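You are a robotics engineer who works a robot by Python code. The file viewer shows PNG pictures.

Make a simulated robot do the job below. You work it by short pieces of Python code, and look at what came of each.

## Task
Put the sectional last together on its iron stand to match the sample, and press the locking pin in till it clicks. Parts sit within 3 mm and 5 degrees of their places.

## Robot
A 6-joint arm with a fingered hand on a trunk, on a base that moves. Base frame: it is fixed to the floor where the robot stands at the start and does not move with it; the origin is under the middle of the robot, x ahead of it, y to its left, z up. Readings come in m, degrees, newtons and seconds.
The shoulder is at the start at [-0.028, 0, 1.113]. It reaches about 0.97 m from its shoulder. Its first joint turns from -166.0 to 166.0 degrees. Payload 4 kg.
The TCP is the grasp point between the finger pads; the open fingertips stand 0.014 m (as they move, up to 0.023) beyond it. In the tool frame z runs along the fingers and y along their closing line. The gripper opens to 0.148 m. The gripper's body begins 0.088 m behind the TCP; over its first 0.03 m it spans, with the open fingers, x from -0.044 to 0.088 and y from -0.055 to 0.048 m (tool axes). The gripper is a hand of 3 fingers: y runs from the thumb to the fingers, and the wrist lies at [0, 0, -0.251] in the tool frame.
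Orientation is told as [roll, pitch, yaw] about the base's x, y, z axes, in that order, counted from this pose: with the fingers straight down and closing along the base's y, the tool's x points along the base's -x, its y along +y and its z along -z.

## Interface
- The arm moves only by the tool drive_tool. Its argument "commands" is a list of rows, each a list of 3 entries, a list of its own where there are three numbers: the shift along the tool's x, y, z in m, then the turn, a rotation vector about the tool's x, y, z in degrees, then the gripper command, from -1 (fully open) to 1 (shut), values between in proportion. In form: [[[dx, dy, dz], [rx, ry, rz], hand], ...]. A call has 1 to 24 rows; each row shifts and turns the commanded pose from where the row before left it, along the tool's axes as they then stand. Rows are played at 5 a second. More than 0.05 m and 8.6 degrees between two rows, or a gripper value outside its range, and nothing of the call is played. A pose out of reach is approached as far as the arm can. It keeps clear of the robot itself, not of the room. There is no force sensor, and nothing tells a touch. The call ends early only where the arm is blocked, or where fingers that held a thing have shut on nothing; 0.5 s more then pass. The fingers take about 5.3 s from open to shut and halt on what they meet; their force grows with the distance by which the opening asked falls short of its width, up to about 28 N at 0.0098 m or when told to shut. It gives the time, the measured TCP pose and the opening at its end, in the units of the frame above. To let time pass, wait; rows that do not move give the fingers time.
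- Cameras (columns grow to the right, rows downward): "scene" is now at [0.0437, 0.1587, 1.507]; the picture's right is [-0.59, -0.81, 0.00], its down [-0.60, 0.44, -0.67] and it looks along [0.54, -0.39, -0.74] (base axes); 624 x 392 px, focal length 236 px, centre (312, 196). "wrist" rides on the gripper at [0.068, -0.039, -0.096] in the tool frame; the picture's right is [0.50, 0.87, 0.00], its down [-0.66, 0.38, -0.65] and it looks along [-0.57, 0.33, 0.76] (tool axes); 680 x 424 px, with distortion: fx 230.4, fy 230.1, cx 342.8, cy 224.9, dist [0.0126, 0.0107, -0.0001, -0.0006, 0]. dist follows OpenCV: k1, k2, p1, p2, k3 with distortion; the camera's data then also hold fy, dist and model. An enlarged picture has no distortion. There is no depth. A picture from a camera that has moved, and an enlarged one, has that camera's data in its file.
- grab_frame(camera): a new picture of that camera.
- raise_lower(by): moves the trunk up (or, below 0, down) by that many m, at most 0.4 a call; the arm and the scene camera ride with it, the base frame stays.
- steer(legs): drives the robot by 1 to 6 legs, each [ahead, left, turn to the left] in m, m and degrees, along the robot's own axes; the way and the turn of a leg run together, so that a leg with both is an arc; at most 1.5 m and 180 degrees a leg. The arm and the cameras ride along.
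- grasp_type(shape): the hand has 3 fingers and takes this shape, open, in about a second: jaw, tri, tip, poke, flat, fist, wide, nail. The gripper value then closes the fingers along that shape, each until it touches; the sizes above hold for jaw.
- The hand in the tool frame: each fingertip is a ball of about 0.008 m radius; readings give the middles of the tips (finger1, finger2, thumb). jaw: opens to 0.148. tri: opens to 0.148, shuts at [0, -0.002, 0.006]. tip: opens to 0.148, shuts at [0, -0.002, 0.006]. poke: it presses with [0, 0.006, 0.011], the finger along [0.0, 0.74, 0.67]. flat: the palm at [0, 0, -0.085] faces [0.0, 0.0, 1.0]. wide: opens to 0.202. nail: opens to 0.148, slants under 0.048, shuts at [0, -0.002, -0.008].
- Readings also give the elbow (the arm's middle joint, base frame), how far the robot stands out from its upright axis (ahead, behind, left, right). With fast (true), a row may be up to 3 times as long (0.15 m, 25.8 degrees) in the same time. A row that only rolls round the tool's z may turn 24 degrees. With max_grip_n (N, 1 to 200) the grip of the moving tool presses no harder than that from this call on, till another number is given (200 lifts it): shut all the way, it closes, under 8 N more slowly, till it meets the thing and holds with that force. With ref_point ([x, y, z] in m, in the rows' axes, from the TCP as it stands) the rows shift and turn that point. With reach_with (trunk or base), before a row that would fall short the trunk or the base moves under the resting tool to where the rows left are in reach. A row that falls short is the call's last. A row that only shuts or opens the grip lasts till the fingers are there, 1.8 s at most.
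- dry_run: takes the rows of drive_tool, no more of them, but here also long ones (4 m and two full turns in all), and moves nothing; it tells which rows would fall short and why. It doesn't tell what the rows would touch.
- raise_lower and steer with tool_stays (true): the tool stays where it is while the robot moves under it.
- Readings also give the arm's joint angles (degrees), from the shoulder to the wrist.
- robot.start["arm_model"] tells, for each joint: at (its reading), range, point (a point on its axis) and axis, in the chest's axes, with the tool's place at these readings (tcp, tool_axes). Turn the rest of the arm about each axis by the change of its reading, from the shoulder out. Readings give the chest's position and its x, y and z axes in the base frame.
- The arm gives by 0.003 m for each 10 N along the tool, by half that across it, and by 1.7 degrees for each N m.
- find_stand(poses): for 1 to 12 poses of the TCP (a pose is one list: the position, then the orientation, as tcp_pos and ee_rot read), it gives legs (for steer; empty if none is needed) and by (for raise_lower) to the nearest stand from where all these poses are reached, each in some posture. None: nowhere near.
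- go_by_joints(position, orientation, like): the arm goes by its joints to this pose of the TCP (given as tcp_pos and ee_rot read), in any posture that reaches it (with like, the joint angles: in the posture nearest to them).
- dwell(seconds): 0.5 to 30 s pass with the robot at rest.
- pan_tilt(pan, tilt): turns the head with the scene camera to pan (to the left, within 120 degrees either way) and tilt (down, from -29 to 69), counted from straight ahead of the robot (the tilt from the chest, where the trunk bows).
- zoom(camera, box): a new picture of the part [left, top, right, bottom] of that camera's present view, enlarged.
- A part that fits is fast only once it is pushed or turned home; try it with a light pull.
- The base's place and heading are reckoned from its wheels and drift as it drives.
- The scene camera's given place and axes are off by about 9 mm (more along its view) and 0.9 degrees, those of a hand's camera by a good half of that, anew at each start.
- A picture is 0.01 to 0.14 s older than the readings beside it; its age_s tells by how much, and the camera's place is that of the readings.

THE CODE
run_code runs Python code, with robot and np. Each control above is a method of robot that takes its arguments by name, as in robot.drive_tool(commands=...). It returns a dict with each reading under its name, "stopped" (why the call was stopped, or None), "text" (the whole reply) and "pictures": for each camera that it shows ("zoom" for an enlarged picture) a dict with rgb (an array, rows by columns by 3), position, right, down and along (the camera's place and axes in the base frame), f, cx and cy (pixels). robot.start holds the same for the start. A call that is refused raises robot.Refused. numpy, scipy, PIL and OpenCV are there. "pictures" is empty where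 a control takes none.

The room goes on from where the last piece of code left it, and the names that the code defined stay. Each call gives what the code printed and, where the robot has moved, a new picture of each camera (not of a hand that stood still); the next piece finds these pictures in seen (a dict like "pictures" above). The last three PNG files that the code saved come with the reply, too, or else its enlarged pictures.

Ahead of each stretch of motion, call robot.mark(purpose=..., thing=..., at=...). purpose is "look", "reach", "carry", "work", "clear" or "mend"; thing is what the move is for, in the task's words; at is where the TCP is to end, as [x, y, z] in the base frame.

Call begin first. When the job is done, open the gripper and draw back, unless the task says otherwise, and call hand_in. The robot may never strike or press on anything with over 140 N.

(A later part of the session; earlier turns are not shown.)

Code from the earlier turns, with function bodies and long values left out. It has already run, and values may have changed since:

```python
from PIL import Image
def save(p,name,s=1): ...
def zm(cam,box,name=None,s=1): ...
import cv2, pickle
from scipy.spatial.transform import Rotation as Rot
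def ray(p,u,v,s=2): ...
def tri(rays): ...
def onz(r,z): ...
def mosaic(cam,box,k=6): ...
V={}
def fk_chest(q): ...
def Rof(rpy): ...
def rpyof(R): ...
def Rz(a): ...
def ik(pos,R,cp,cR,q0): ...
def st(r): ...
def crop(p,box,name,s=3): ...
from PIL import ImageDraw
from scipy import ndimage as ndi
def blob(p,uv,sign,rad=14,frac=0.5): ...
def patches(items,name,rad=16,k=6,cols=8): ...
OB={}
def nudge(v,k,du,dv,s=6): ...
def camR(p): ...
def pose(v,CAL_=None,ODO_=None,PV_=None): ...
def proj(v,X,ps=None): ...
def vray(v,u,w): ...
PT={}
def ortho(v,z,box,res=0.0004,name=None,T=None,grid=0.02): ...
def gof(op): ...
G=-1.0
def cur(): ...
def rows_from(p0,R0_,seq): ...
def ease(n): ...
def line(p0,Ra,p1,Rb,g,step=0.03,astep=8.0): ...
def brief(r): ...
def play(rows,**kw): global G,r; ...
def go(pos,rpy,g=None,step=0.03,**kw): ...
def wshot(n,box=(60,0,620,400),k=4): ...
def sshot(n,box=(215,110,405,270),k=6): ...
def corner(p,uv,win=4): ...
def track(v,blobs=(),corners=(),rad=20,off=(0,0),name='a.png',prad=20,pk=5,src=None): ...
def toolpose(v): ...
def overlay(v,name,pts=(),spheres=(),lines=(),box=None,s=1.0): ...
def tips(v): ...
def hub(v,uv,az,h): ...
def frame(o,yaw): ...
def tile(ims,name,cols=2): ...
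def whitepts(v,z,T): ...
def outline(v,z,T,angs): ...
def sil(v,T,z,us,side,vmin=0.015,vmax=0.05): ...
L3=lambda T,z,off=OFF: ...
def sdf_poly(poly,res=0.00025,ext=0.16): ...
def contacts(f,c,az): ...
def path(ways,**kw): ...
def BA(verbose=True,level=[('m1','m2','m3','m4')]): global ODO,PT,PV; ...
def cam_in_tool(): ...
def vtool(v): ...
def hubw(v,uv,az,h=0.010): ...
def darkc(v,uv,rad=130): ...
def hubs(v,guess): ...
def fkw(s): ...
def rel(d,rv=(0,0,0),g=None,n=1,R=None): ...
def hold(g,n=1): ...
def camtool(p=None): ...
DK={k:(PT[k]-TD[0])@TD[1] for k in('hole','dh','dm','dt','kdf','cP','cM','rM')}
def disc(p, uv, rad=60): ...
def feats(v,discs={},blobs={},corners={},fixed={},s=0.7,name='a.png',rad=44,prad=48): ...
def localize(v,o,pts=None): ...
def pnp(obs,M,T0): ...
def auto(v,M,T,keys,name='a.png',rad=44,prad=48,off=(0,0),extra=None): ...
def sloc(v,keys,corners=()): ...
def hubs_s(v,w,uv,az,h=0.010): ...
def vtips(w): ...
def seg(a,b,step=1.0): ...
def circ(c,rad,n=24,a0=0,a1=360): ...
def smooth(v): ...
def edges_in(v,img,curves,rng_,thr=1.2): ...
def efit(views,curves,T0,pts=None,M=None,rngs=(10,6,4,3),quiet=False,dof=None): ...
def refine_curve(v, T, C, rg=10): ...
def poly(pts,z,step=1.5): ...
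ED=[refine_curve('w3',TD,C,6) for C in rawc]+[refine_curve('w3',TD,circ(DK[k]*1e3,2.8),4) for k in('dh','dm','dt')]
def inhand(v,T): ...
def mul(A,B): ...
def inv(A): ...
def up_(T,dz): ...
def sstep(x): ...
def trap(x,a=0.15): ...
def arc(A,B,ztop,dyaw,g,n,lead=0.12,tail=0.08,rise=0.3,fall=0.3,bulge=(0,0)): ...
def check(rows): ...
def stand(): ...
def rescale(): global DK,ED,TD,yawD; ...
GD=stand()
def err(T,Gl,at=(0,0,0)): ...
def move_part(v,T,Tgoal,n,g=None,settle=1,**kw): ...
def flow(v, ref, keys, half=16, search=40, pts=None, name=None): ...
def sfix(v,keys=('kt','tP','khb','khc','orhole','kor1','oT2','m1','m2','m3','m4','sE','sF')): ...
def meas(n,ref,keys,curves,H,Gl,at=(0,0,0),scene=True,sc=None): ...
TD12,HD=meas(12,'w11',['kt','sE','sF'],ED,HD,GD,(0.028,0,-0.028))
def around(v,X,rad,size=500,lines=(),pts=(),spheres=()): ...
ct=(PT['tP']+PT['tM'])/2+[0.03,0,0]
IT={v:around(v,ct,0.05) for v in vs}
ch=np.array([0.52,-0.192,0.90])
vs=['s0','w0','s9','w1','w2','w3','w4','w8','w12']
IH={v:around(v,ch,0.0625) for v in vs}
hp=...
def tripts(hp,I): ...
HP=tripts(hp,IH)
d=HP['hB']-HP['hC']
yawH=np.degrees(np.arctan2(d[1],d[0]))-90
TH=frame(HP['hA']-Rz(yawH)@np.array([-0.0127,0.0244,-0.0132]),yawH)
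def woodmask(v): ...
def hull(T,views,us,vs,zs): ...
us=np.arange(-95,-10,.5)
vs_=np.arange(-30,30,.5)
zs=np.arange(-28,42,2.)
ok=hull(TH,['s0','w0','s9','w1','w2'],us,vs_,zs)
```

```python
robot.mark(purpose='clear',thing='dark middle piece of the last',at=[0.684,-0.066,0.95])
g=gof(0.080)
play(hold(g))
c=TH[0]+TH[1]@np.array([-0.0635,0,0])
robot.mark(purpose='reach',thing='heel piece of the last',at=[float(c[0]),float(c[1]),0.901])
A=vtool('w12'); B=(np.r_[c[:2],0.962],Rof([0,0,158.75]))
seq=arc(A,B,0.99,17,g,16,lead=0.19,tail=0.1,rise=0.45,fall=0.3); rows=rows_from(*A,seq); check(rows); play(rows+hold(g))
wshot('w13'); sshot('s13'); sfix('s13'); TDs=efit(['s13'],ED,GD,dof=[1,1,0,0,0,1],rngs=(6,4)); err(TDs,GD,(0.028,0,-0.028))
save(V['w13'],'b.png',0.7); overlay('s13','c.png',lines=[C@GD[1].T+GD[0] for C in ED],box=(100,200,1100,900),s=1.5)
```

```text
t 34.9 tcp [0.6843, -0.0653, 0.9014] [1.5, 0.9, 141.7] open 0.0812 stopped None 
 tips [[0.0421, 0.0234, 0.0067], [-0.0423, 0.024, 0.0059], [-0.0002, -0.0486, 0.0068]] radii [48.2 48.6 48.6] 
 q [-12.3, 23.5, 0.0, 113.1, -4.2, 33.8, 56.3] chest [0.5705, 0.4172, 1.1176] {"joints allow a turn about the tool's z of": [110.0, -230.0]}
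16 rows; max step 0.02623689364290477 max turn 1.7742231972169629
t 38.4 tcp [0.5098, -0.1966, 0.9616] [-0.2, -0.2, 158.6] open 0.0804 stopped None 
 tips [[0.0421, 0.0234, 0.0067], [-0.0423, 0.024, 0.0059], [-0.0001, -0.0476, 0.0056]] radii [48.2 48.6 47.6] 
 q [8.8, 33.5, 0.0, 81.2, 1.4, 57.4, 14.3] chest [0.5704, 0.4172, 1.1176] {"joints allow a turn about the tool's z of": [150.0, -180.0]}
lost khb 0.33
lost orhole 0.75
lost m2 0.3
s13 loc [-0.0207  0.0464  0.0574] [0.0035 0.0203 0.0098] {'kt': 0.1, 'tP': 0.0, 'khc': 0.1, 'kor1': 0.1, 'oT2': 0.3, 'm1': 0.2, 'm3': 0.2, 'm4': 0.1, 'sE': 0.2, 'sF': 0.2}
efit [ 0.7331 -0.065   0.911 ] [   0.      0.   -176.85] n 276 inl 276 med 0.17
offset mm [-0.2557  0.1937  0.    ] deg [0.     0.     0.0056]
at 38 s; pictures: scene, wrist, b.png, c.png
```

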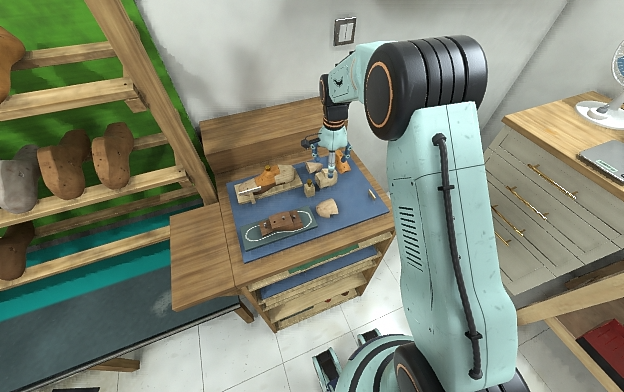

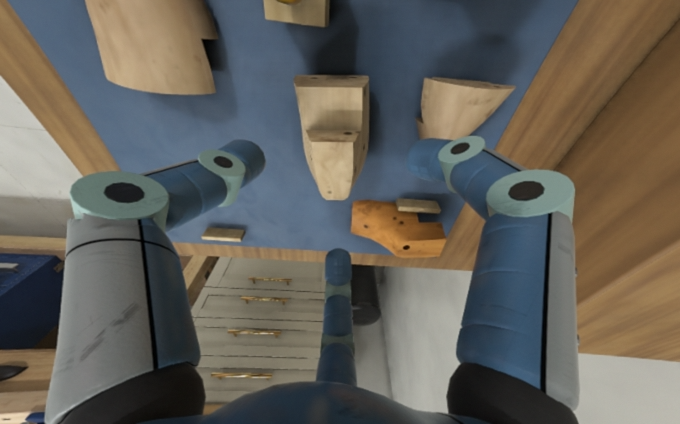

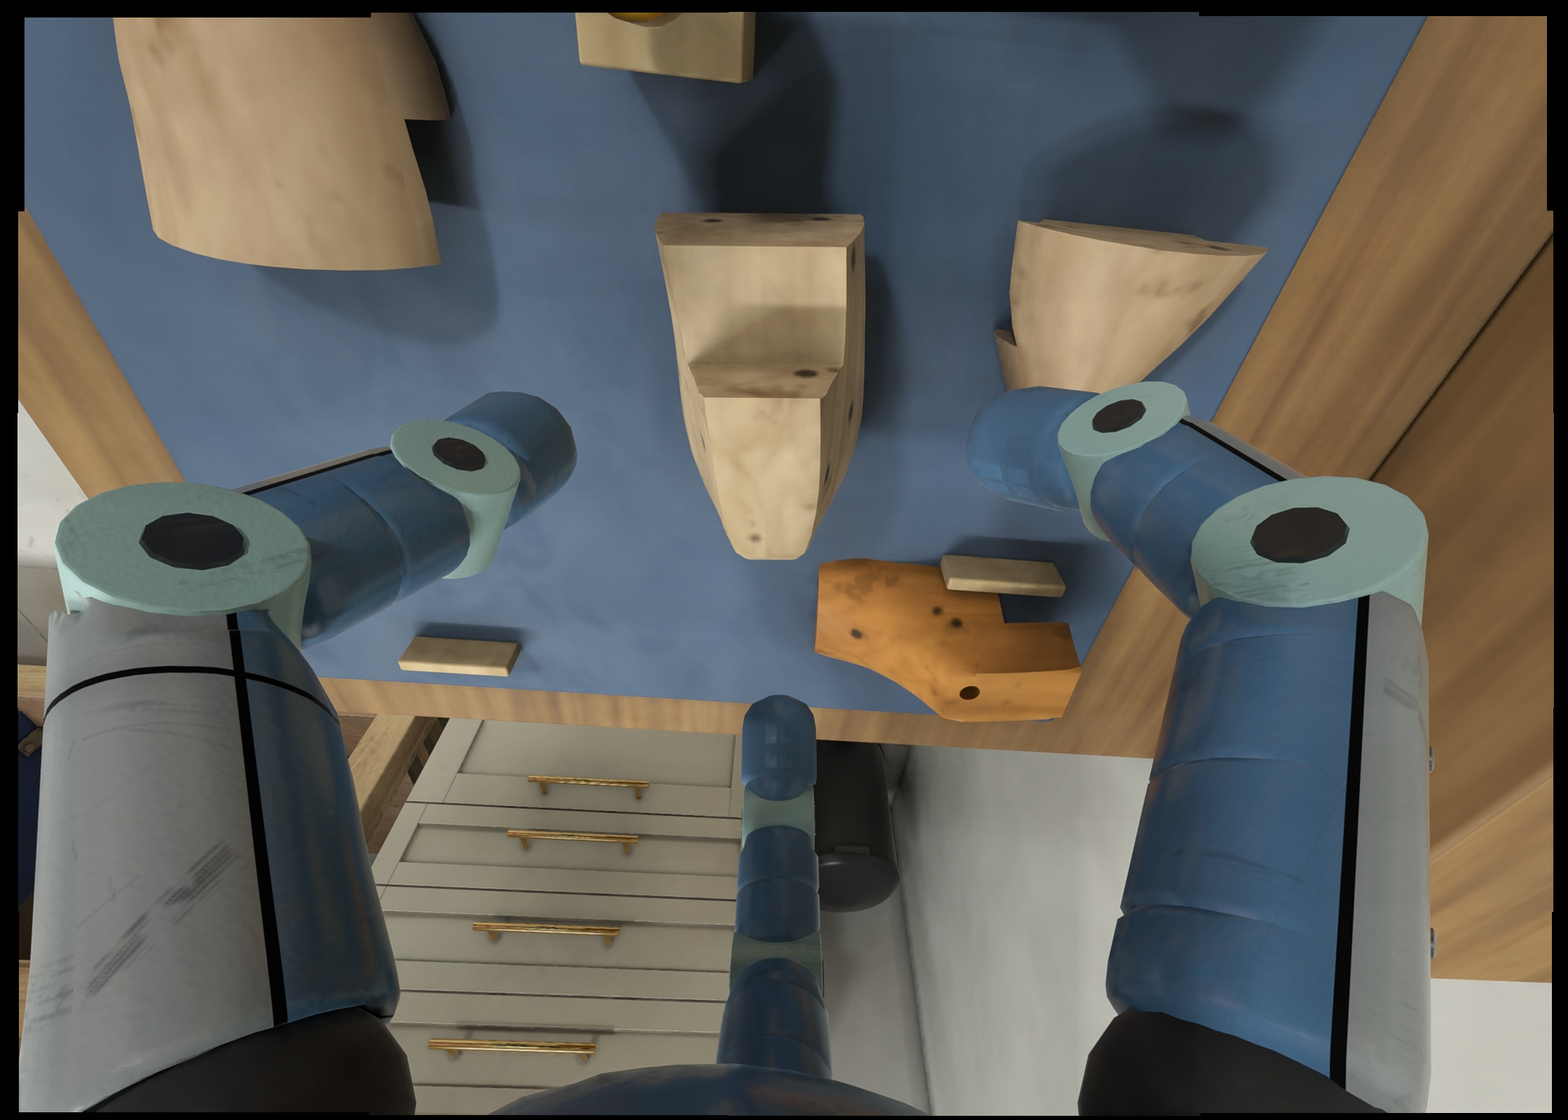

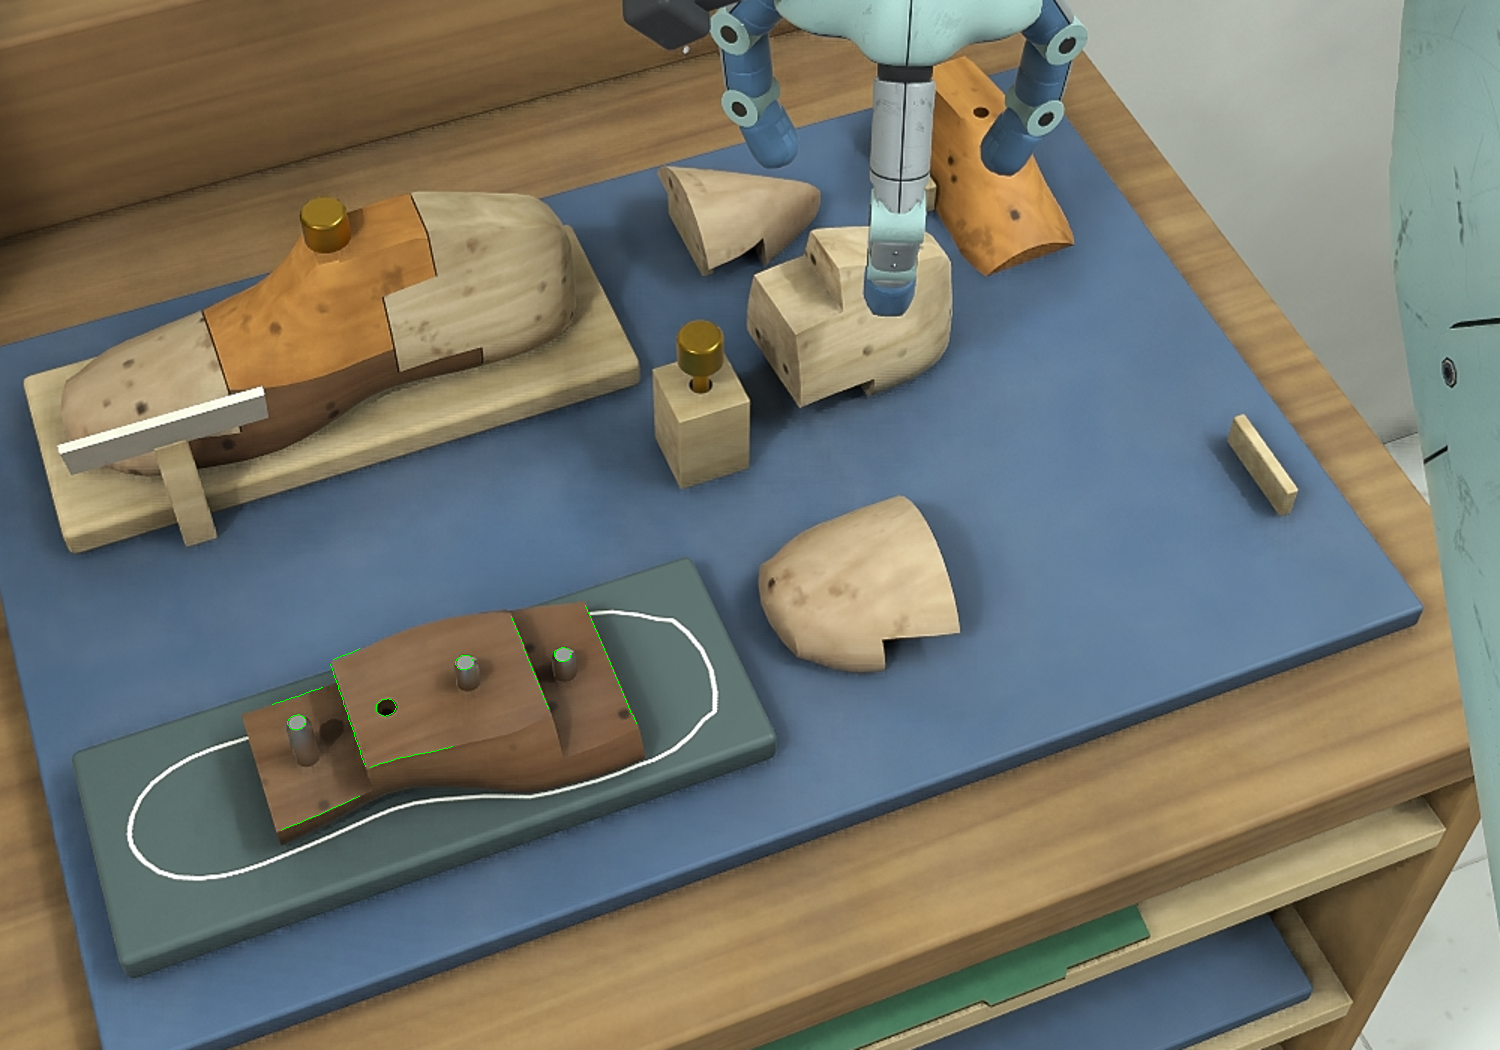

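```python
o=feats('w13',blobs=dict(kht=(754,537),khs=(805,373),khf1=(712,220),khf2=(822,218),kor1=(856,633),kor3=(937,610),kor4=(956,623)),corners=dict(hA=(660,213),hA2=(863,214),hB=(663,246),hC=(846,246),hD=(690,362),hD2=(842,364),hTM=(820,398),tM=(440,263),tN=(405,120)),rad=26,prad=24)
o['orhole']=blob(V['w13'],(969/.7,692/.7),-1,rad=26); OB['w13']=o; V['w13']['sg']=1.5
for v in hp:
    for k,uv in hp[v].items():
        q=IH[v].back(*uv); OB[v][k]=blob(V[v],q,-1,rad=14) if k[0]=='k' else q
        if k[0]=='h':
            c_=corner(V[v],q,3)
            if np.hypot(c_[0]-q[0],c_[1]-q[1])<2.5: OB[v][k]=c_
for k,uv in dict(khs=(178,180),khf1=(146,350),khf2=(101,300),kor3=(384,43),kor4=(378,17)).items(): OB['s9'][k]=blob(V['s9'],IH['s9'].back(*uv),-1,rad=8)
patches([(v+' '+k,V[v],OB[v][k]) for v in hp for k in hp[v]]+[('s9 '+k,V['s9'],OB['s9'][k]) for k in('khs','khf1','khf2','kor3','kor4')],'b.png')
```

```text
at 38 s; pictures: a.png, b.png
```

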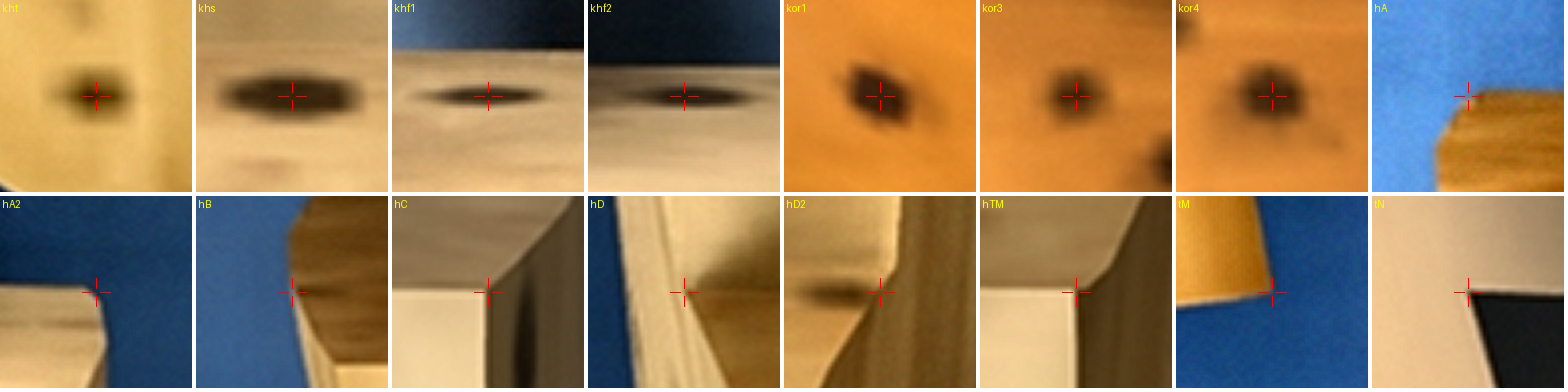

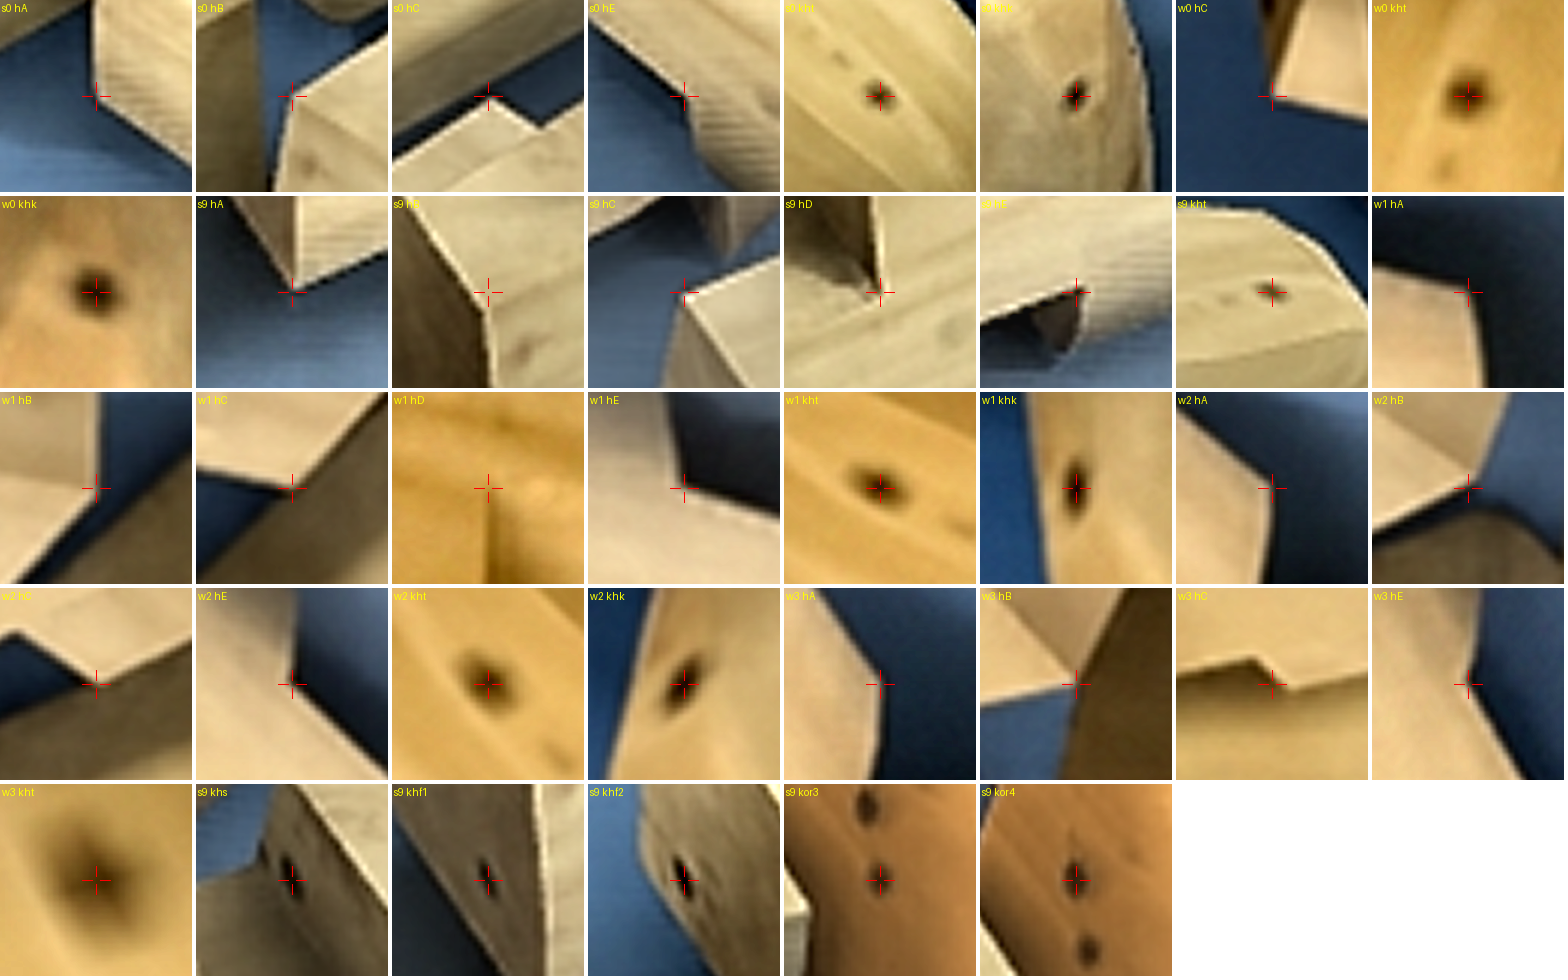

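```python
for k,d in dict(hA=(10,-5),hA2=(-6,-6),hB=(42,72),hD2=(15,-24),hD=(2,0),hC=(0,-2),hTM=(0,-3),tM=(0,4)).items(): nudge('w13',k,*d,4)
for v,k,d in[('s0','hC',(3,6)),('s9','hB',(-3,20)),('s9','hC',(0,5)),('s9','hE',(6,-3)),('w3','hC',(20,8)),('w2','hB',(4,-3)),('w1','hB',(3,2)),('w1','hD',(0,8))]: nudge(v,k,*d)
for v in OB: OB[v].pop('hTP',None)
BA(False); rescale(); GD=stand(); print(GD[0],cam_in_tool()[0],vtool('w13')[0],rpyof(vtool('w13')[1]))
for k in('hA','hB','hC','hD','hE','khf1','khf2','khs','hTM'): print(k,np.round((PT[k]-TH[0])@TH[1]*1e3,2))
sfix('s13'); TDs=efit(['s13'],ED,GD,dof=[1,1,0,0,0,1],rngs=(6,4))
print('dark low edges',ED[5][[0,-1]]*1e3,ED[6][[0,-1]]*1e3,DK['rM']*1e3)
```

```text
scene mm [10.0341  1.5785 -4.2064] deg [ 0.4436 -0.0545  0.0142] sd [1.4638 2.2901 2.9828] [0.0785 0.1124 0.1194]
wrist mm [4.2206 2.2396 4.1045] deg [-0.1028 -0.1572  0.4384] sd [0.4428 2.2723 2.6579] [0.0521 0.0922 0.1085]
cost 64.57616868931542 323 dh-dt 0.08958089450714388
s0 rms 0.54 {'oT2': 1.5, 'm2': 1.4} [-0.27  0.14 -0.02] [ 0. -0. -0.]
w0 rms 0.60 {'oT2': 1.7} [ 0.27 -0.14  0.07] [-0.01 -0.   -0.03]
s1 rms 0.41 {} [ 0.01 -0.01  0.03] [-0.    0.01  0.  ]
w1 rms 0.55 {'tM': 1.8} [ 0.01 -0.23  0.19] [-0.01  0.05  0.02]
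w2 rms 0.36 {} [ 0.36  0.01 -0.53] [0.01 0.01 0.06]
w3 rms 0.48 {} [-0.05  0.47  0.44] [ 0.04 -0.   -0.  ]
w4 rms 0.55 {} [ 0.11  0.43 -0.92] [ 0.    0.01 -0.01]
w9 rms 0.17 {} [0.24 0.05 0.18] [ 0.    0.02 -0.03]
s9 rms 0.37 {} [-0.15 -0.22 -0.03] [-0. -0. -0.]
w8 rms 0.21 {} [-0.44 -0.41  0.07] [ 0.02 -0.02 -0.04]
w13 rms 0.30 {} [-0.09 -0.06  0.32] [-0.    0.02  0.02]
scale 0.9997396733715296
[ 0.7333 -0.0651  0.911 ] [ 0.0664 -0.0335 -0.0944] [ 0.5074 -0.1969  0.9619] [ -0.2823  -0.1076 158.5926]
hA [-12.53  24.41 -13.56]
hB [-12.6   18.77  22.53]
hC [-13.25 -15.21  22.46]
hD [-33.74  16.39  23.88]
hE [-45.02  24.44 -13.92]
khf1 [-12.76  12.05  -3.63]
khf2 [-13.07 -10.97  -6.49]
khs [-34.52  -7.76  27.46]
hTM [-34.47 -10.27  40.65]
lost khb 0.33
lost orhole 0.76
lost m2 0.3
s13 loc [-0.025   0.0405  0.0291] [0.007  0.0207 0.0116] {'kt': 0.2, 'tP': 0.0, 'khc': 0.1, 'kor1': 0.1, 'oT2': 0.3, 'm1': 0.2, 'm3': 0.2, 'm4': 0.1, 'sE': 0.2, 'sF': 0.1}
efit [ 0.7331 -0.065   0.911 ] [   0.        0.     -176.8403] n 276 inl 276 med 0.17
dark low edges [[-43.0675 -23.6629 -13.2009]
 [-16.7049 -20.8813 -13.2009]] [[-34.0502  23.8678 -13.2009]
 [-16.7654  24.1934 -13.2009]] [-45.0847 -23.8103 -13.2195]
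at 38 s; pictures: none, as the robot has not moved
```

```python
c1=refine_curve('w13',TH,seg((-12.6,17,22.5),(-13.2,-13.5,22.5)),4); c2=refine_curve('w13',TH,seg((-12.53,23,-13.6),(-13.3,-19,-13.6)),4)
sl=[np.polyfit(c[:,1],c[:,0],1) for c in(c1,c2)]; print([np.degrees(s[0]) for s in sl],[s[1]*1e3 for s in sl])
yawH-=np.degrees(np.mean([s[0] for s in sl]))
hA2=onz(vray('w13',*OB['w13']['hA2']),PT['hA'][2]); print('width',np.linalg.norm(hA2-PT['hA']))
TH=frame((PT['hA']+hA2)/2-Rz(yawH)@np.array([-0.0128,0.0019,-0.0132]),yawH); print(yawH,TH[0])
HK={k:(PT[k]-TH[0])@TH[1] for k in('hA','hB','hC','hD','hE','khf1','khf2','khs','hTM','kht','khb','khc','kha','khk')}
for k in HK: print(k,np.round(HK[k]*1e3,2))
zt=(HK['hB'][2]+HK['hC'][2])/2*1e3
EH=[refine_curve('w13',TH,C,5) for C in(seg((-12.8,17,zt),(-12.8,-13.5,zt)),seg((-12.8,23,-13.2),(-12.8,-19,-13.2)),seg(HK['hC']*1e3+[-1,0,0],(-32,-15.5,zt)),seg(HK['hB']*1e3+[-1,0,0],(-32,16.3,zt)),seg(HK['hTM']*1e3+[0,1,0],HK['hTM']*1e3+[0,19,0]))]
overlay('w13','a.png',lines=[C@TH[1].T+TH[0] for C in EH]+[L3(TH,-0.011)],box=(850,250,1350,850),s=2)
c=TH[0]+TH[1]@np.array([-0.0635,0,0]); A=vtool('w13'); B=(np.r_[c[:2],0.901],Rof([0,0,yawH+150]))
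play(rows_from(*A,line(*A,*B,G,step=0.016))+hold(G))
wshot('w14'); localize('w14',flow('w14','w13',['kor1','kor3','kor4','orhole','tM','khs','kht','hC','hB'],search=25)); print(B[0],rpyof(B[1]))
T=efit(['w14'],EH,TH); overlay('w14','b.png',lines=[C@TH[1].T+TH[0] for C in EH],s=0.7)
```

```text
[np.float64(1.0703692827645883), np.float64(0.9729249674208507)] [np.float64(-12.973768502310916), np.float64(-12.943433977787848)]
width 0.0453123380476695
7.725641277396697 [ 0.5689 -0.187   0.8965]
hA [-12.82  24.56 -13.2 ]
hB [-12.8   18.92  22.89]
hC [-12.84 -15.08  22.83]
hD [-33.89  16.16  24.24]
hE [-45.31  24.   -13.56]
khf1 [-12.84  12.19  -3.27]
khf2 [-12.74 -10.84  -6.13]
khs [-34.24  -8.    27.82]
hTM [-34.15 -10.52  41.02]
kht [-73.72   3.48  27.38]
khb [-50.    14.2   25.57]
khc [-42.61  22.18   1.79]
kha [-85.69  11.66  -5.31]
khk [-89.37   1.21   9.15]
t 39.8 tcp [0.5058, -0.1957, 0.9003] [0.1, -0.3, 158.1] open 0.0804 stopped None 
 tips [[0.0421, 0.0234, 0.0067], [-0.0423, 0.024, 0.0059], [-0.0001, -0.0476, 0.0056]] radii [48.2 48.6 47.6] 
 q [8.8, 38.1, 0.0, 83.8, 1.4, 49.9, 14.6] chest [0.5705, 0.4172, 1.1176] {"joints allow a turn about the tool's z of": [150.0, -180.0]}
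lost orhole 0.76
lost hB 0.78
w14 loc [-0.8891  0.7865 -0.945 ] [-0.0461  0.0243 -0.032 ] {'kor1': 0.3, 'kor3': 0.3, 'kor4': 0.1, 'tM': 0.3, 'khs': 2.4, 'kht': 0.5, 'hC': 1.4}
  tool [ 0.5052 -0.1957  0.9007] [  0.1193  -0.1449 158.0784]
[ 0.506  -0.1956  0.901 ] [  0.       0.     157.7256]
efit [ 0.5689 -0.187   0.8965] [0.0406 0.0249 7.7348] n 126 inl 124 med 0.15
at 40 s; pictures: scene, wrist, a.png, b.png
```

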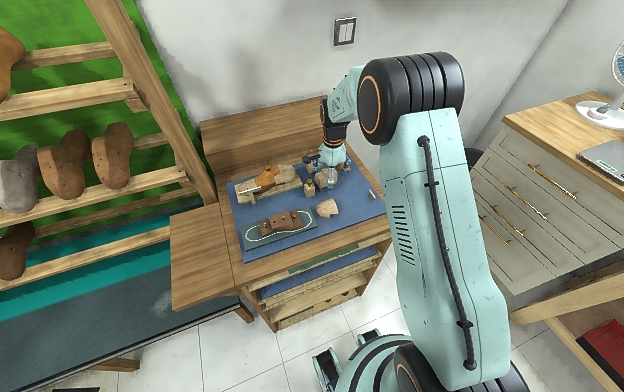

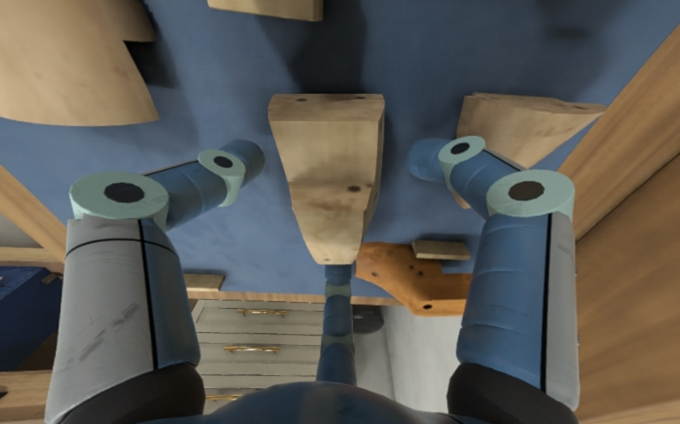

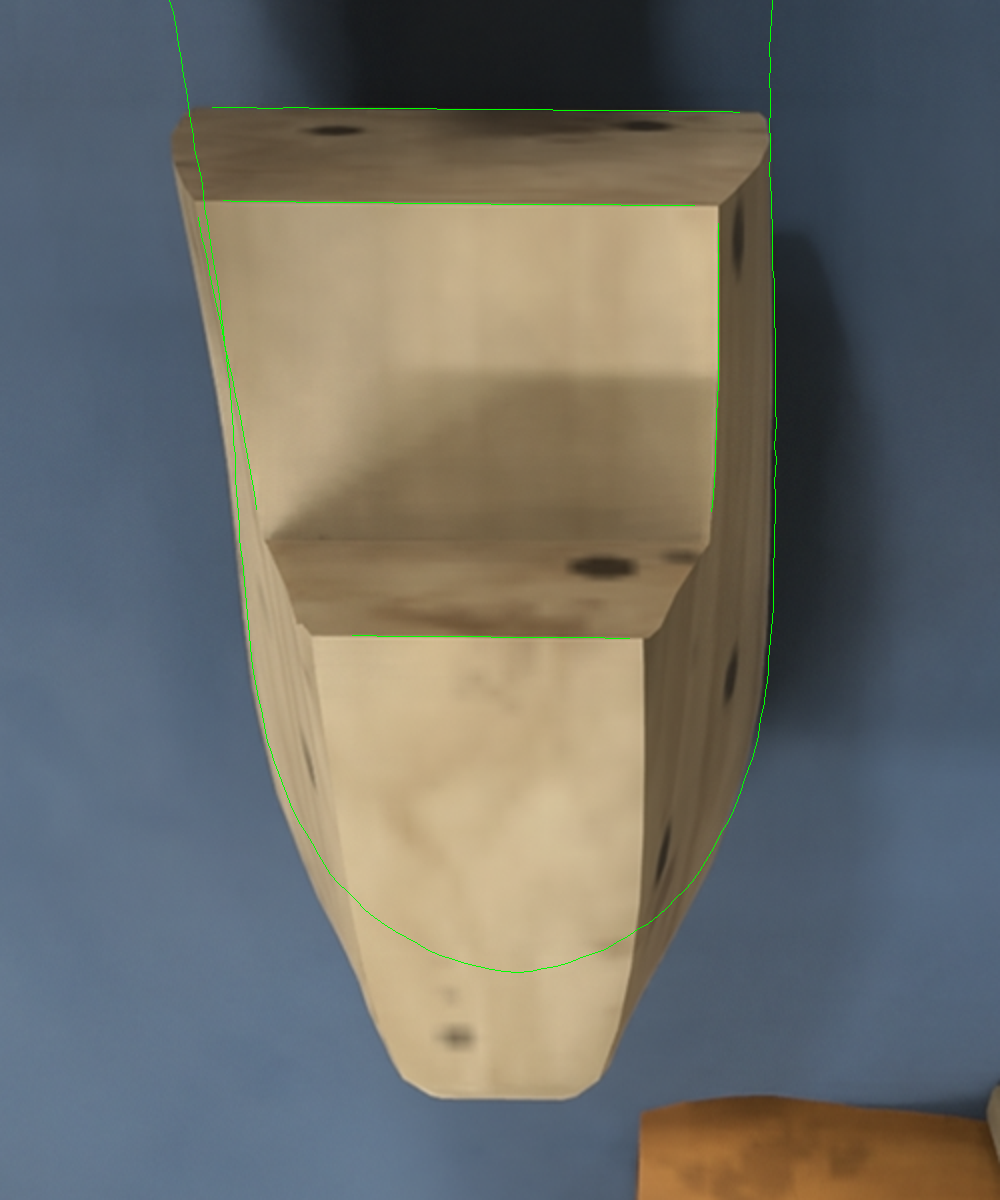

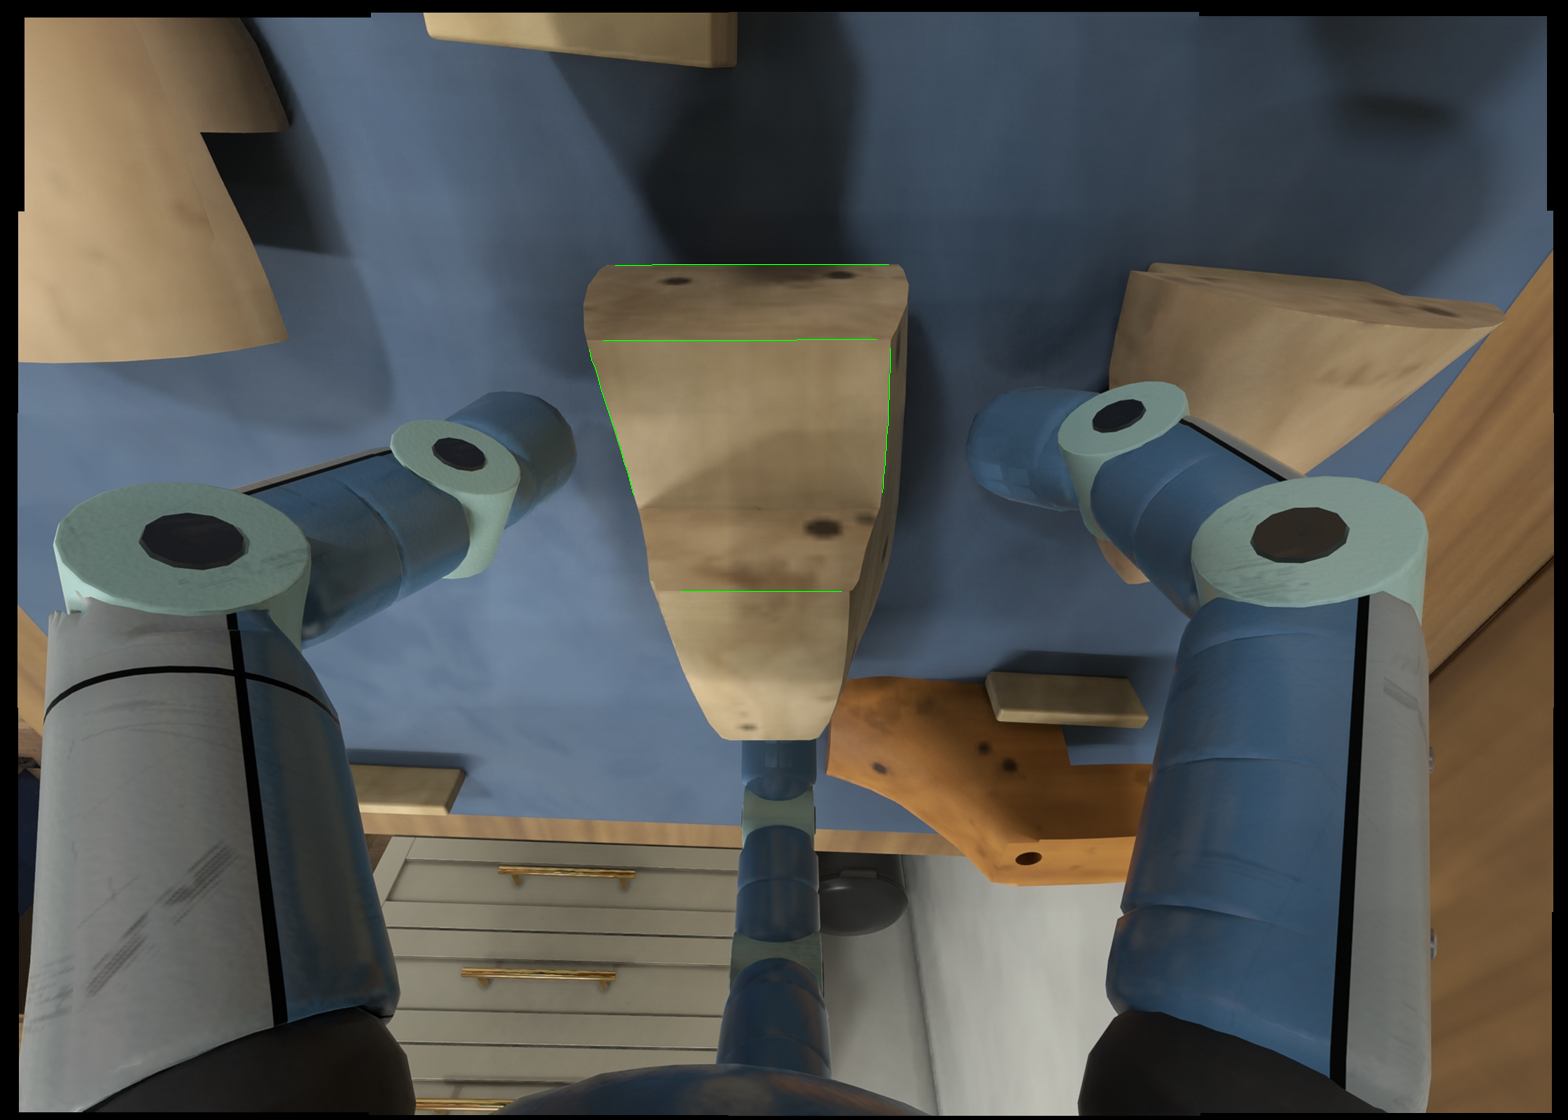

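```python
play(hold(1.0),max_grip_n=16)
robot.mark(purpose='carry',thing='heel piece of the last',at=[0.797,-0.061,0.916])
play(rel([0,0,0.003])+rel([0,0,0.005])+rel([0,0,0.005])+hold(G))
wshot('w15'); localize('w15',flow('w15','w14',['kor1','kor3','kor4','orhole','tM'],search=25))
save(V['w15'],'b.png',0.7); sshot('s15'); crop(V['s15'],(520,220,880,520),'c.png',4)
```

```text
t 41.9 tcp [0.5058, -0.1951, 0.9027] [0.4, 0.0, 158.2] open 0.0455 stopped None 
 tips [[0.024, 0.0191, 0.0044], [-0.0179, 0.0084, 0.0015], [0.0, -0.0275, 0.0036]] radii [30.7 19.8 27.5] 
 q [9.0, 37.8, 0.0, 83.9, 1.4, 49.8, 14.5] chest [0.5702, 0.4176, 1.1176] {"joints allow a turn about the tool's z of": [150.0, -180.0]}
t 43.2 tcp [0.5056, -0.1938, 0.9138] [0.3, -0.1, 158.1] open 0.0413 stopped None 
 tips [[0.0231, 0.0146, 0.0045], [-0.011, 0.0083, 0.0004], [-0.0011, -0.025, 0.0037]] radii [27.3 13.8 25. ] 
 q [8.9, 36.7, 0.0, 84.0, 1.3, 51.0, 14.7] chest [0.5702, 0.4173, 1.1176] {"joints allow a turn about the tool's z of": [150.0, -180.0]}
w15 loc [ 0.3632  0.5203 -0.7495] [ 0.0241 -0.0409 -0.0197] {'kor1': 0.3, 'kor3': 0.1, 'kor4': 0.3, 'orhole': 0.2, 'tM': 0.0}
  tool [ 0.5048 -0.1941  0.9143] [  0.2091  -0.125  158.0454]
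at 43 s; pictures: scene, wrist, b.png, c.png
```

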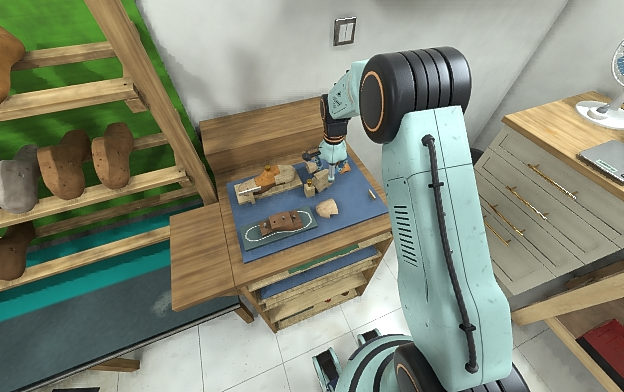

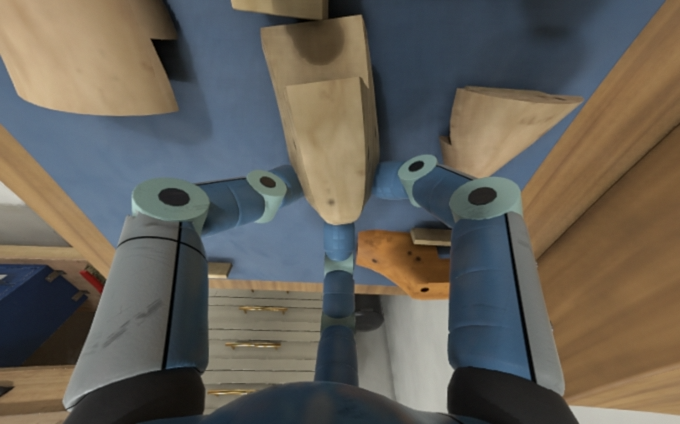

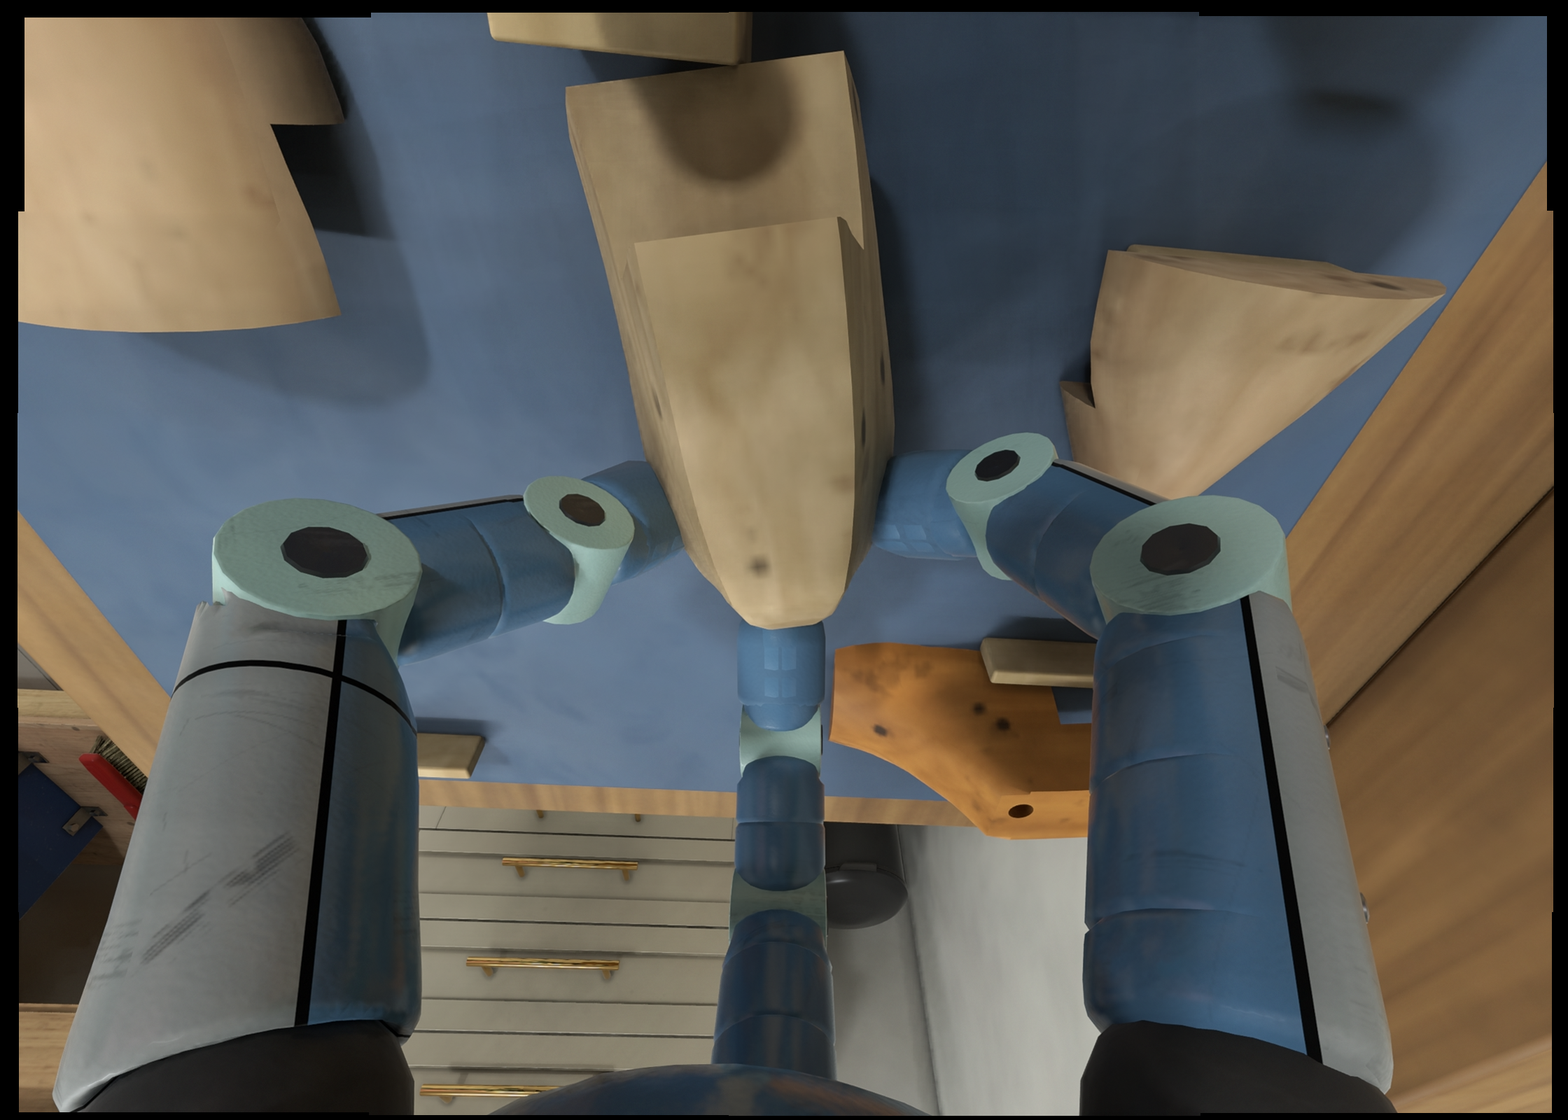

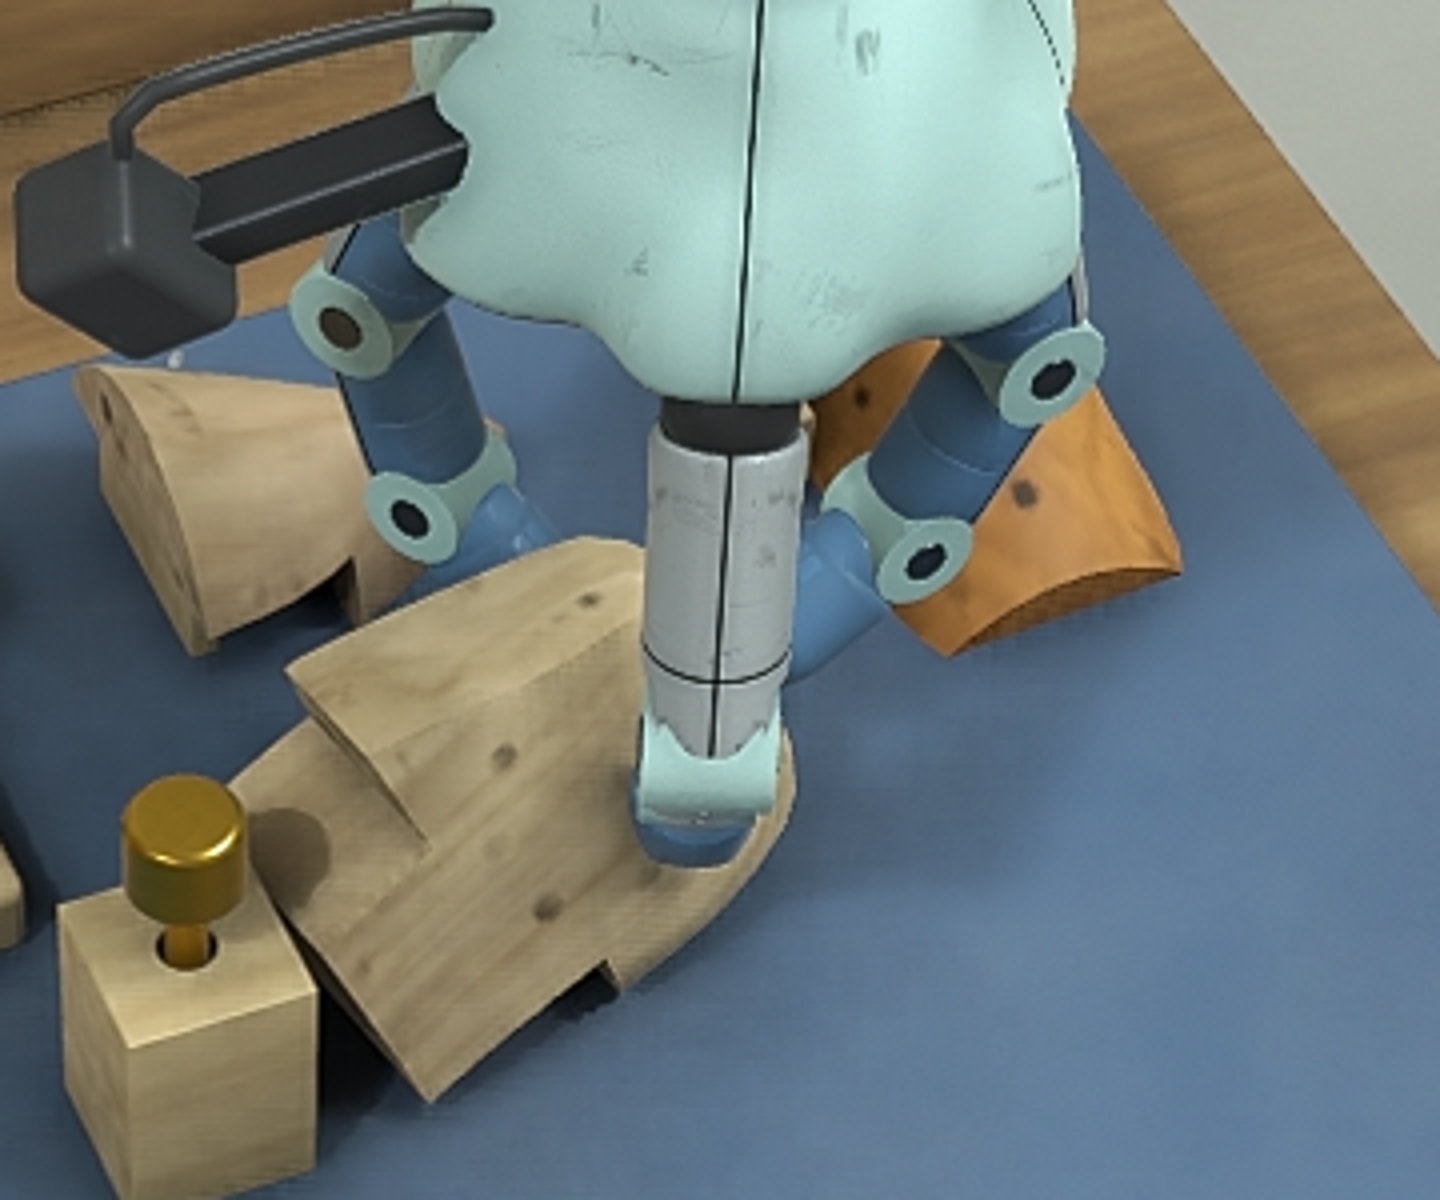

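```python
sfix('s15')
ow=feats('w15',blobs=dict(kht=(758,566)),corners=dict(hB=(566,87),hC=(843,51),hTM=(838,217)),rad=26,prad=24)
os_={k:tuple(np.array(a)/4+[520,220]) for k,a in dict(hA=(430,1103),hE=(604,960),hTM=(286,668),hD=(430,849)).items()}
for k,a in dict(kht=(590,598),khb=(503,756),khc=(547,908)).items(): os_[k]=blob(V['s15'],np.array(a)/4+[520,220],-1,rad=10)
T0=(TH[0]+[0.02,0,-0.015],Rot.from_euler('xyz',[0,25,10],degrees=True).as_matrix())
TH15=pnp({'w15':ow,'s15':os_},HK,T0)
print('tips in heel frame (u,v,h)',(vtips('w15')-TH15[0])@TH15[1]*1e3+[0,0,28.3])
for n,p in dict(pivotP=(-45.3,18,-28.3),pivotM=(-45.3,-18,-28.3),frontP=(-12.8,24,-13.2),frontM=(-12.8,-20,-13.2),topP=(-12.8,19,23),topM=(-12.8,-15,23),back=(-88,0,-28.3)).items(): print(n,TH15[0]+TH15[1]@np.array(p)*1e-3)
blk=[onz(vray('s15',*(np.array(a)/4+[520,220])),0.9085) for a in[(57,906),(131,1047),(318,990)]]; print(blk)
print('block corner',tri([vray('s15',*(np.array((318,990))/4+[520,220])),vray('w15',492/.7,41/.7)]))
overlay('s15','b.png',spheres=[(x,0.008) for x in vtips('w15')],lines=[C@TH15[1].T+TH15[0] for C in EH]+[L3(TH15,-0.011)],box=(520,280,840,520),s=4)
overlay('w15','c.png',spheres=[(x,0.008) for x in vtips('w15')],lines=[C@TH15[1].T+TH15[0] for C in EH],box=(650,0,1600,1100),s=1.1)
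print(hubs('w15',np.array([(1180,549),(997,465),(324,551),(582,509)])/.7))
```

```text
lost khb 0.25
lost khc 0.41
lost orhole 0.09
lost kor1 0.35
lost m1 0.71
lost m2 0.21
s15 loc [-0.0652  0.0317  0.0422] [-0.0014  0.022   0.0043] {'kt': 0.0, 'tP': 0.1, 'oT2': 0.3, 'm3': 0.1, 'm4': 0.1, 'sE': 0.2, 'sF': 0.1}
pnp [ 0.5808 -0.1772  0.8787] [ 4.0369 21.8061 14.9149] {'kht': 0.4, 'hB': 0.7, 'hC': 0.1, 'hTM': 0.9, 'hA': 0.8, 'hE': 0.6, 'hD': 2.9, 'khb': 0.4, 'khc': 0.9}
tips in heel frame (u,v,h) [[-74.8272 -22.0529  33.4371]
 [-98.173    3.0474  26.7843]
 [-71.0029  24.1952  32.4718]]
pivotP [ 0.5254 -0.1713  0.8705]
pivotM [ 0.5337 -0.2062  0.8682]
frontP [ 0.5588 -0.1573  0.8728]
frontM [ 0.569 -0.2    0.87 ]
topP [ 0.5736 -0.1611  0.906 ]
topM [ 0.5815 -0.1941  0.9038]
back [ 0.4912 -0.199   0.8852]
[array([ 0.6064, -0.1797,  0.9085]), array([ 0.6045, -0.1521,  0.9085]), array([ 0.577 , -0.1536,  0.9085])]
block corner (array([ 0.5768, -0.1539,  0.9082]), [6.30339230996611e-05, 6.303392309975567e-05])
[array([ 55.67, -39.47]), array([44.66, -8.98]), array([ 56.62, -38.81]), array([ 35.82, -12.97])]
at 43 s; pictures: a.png, b.png, c.png
```

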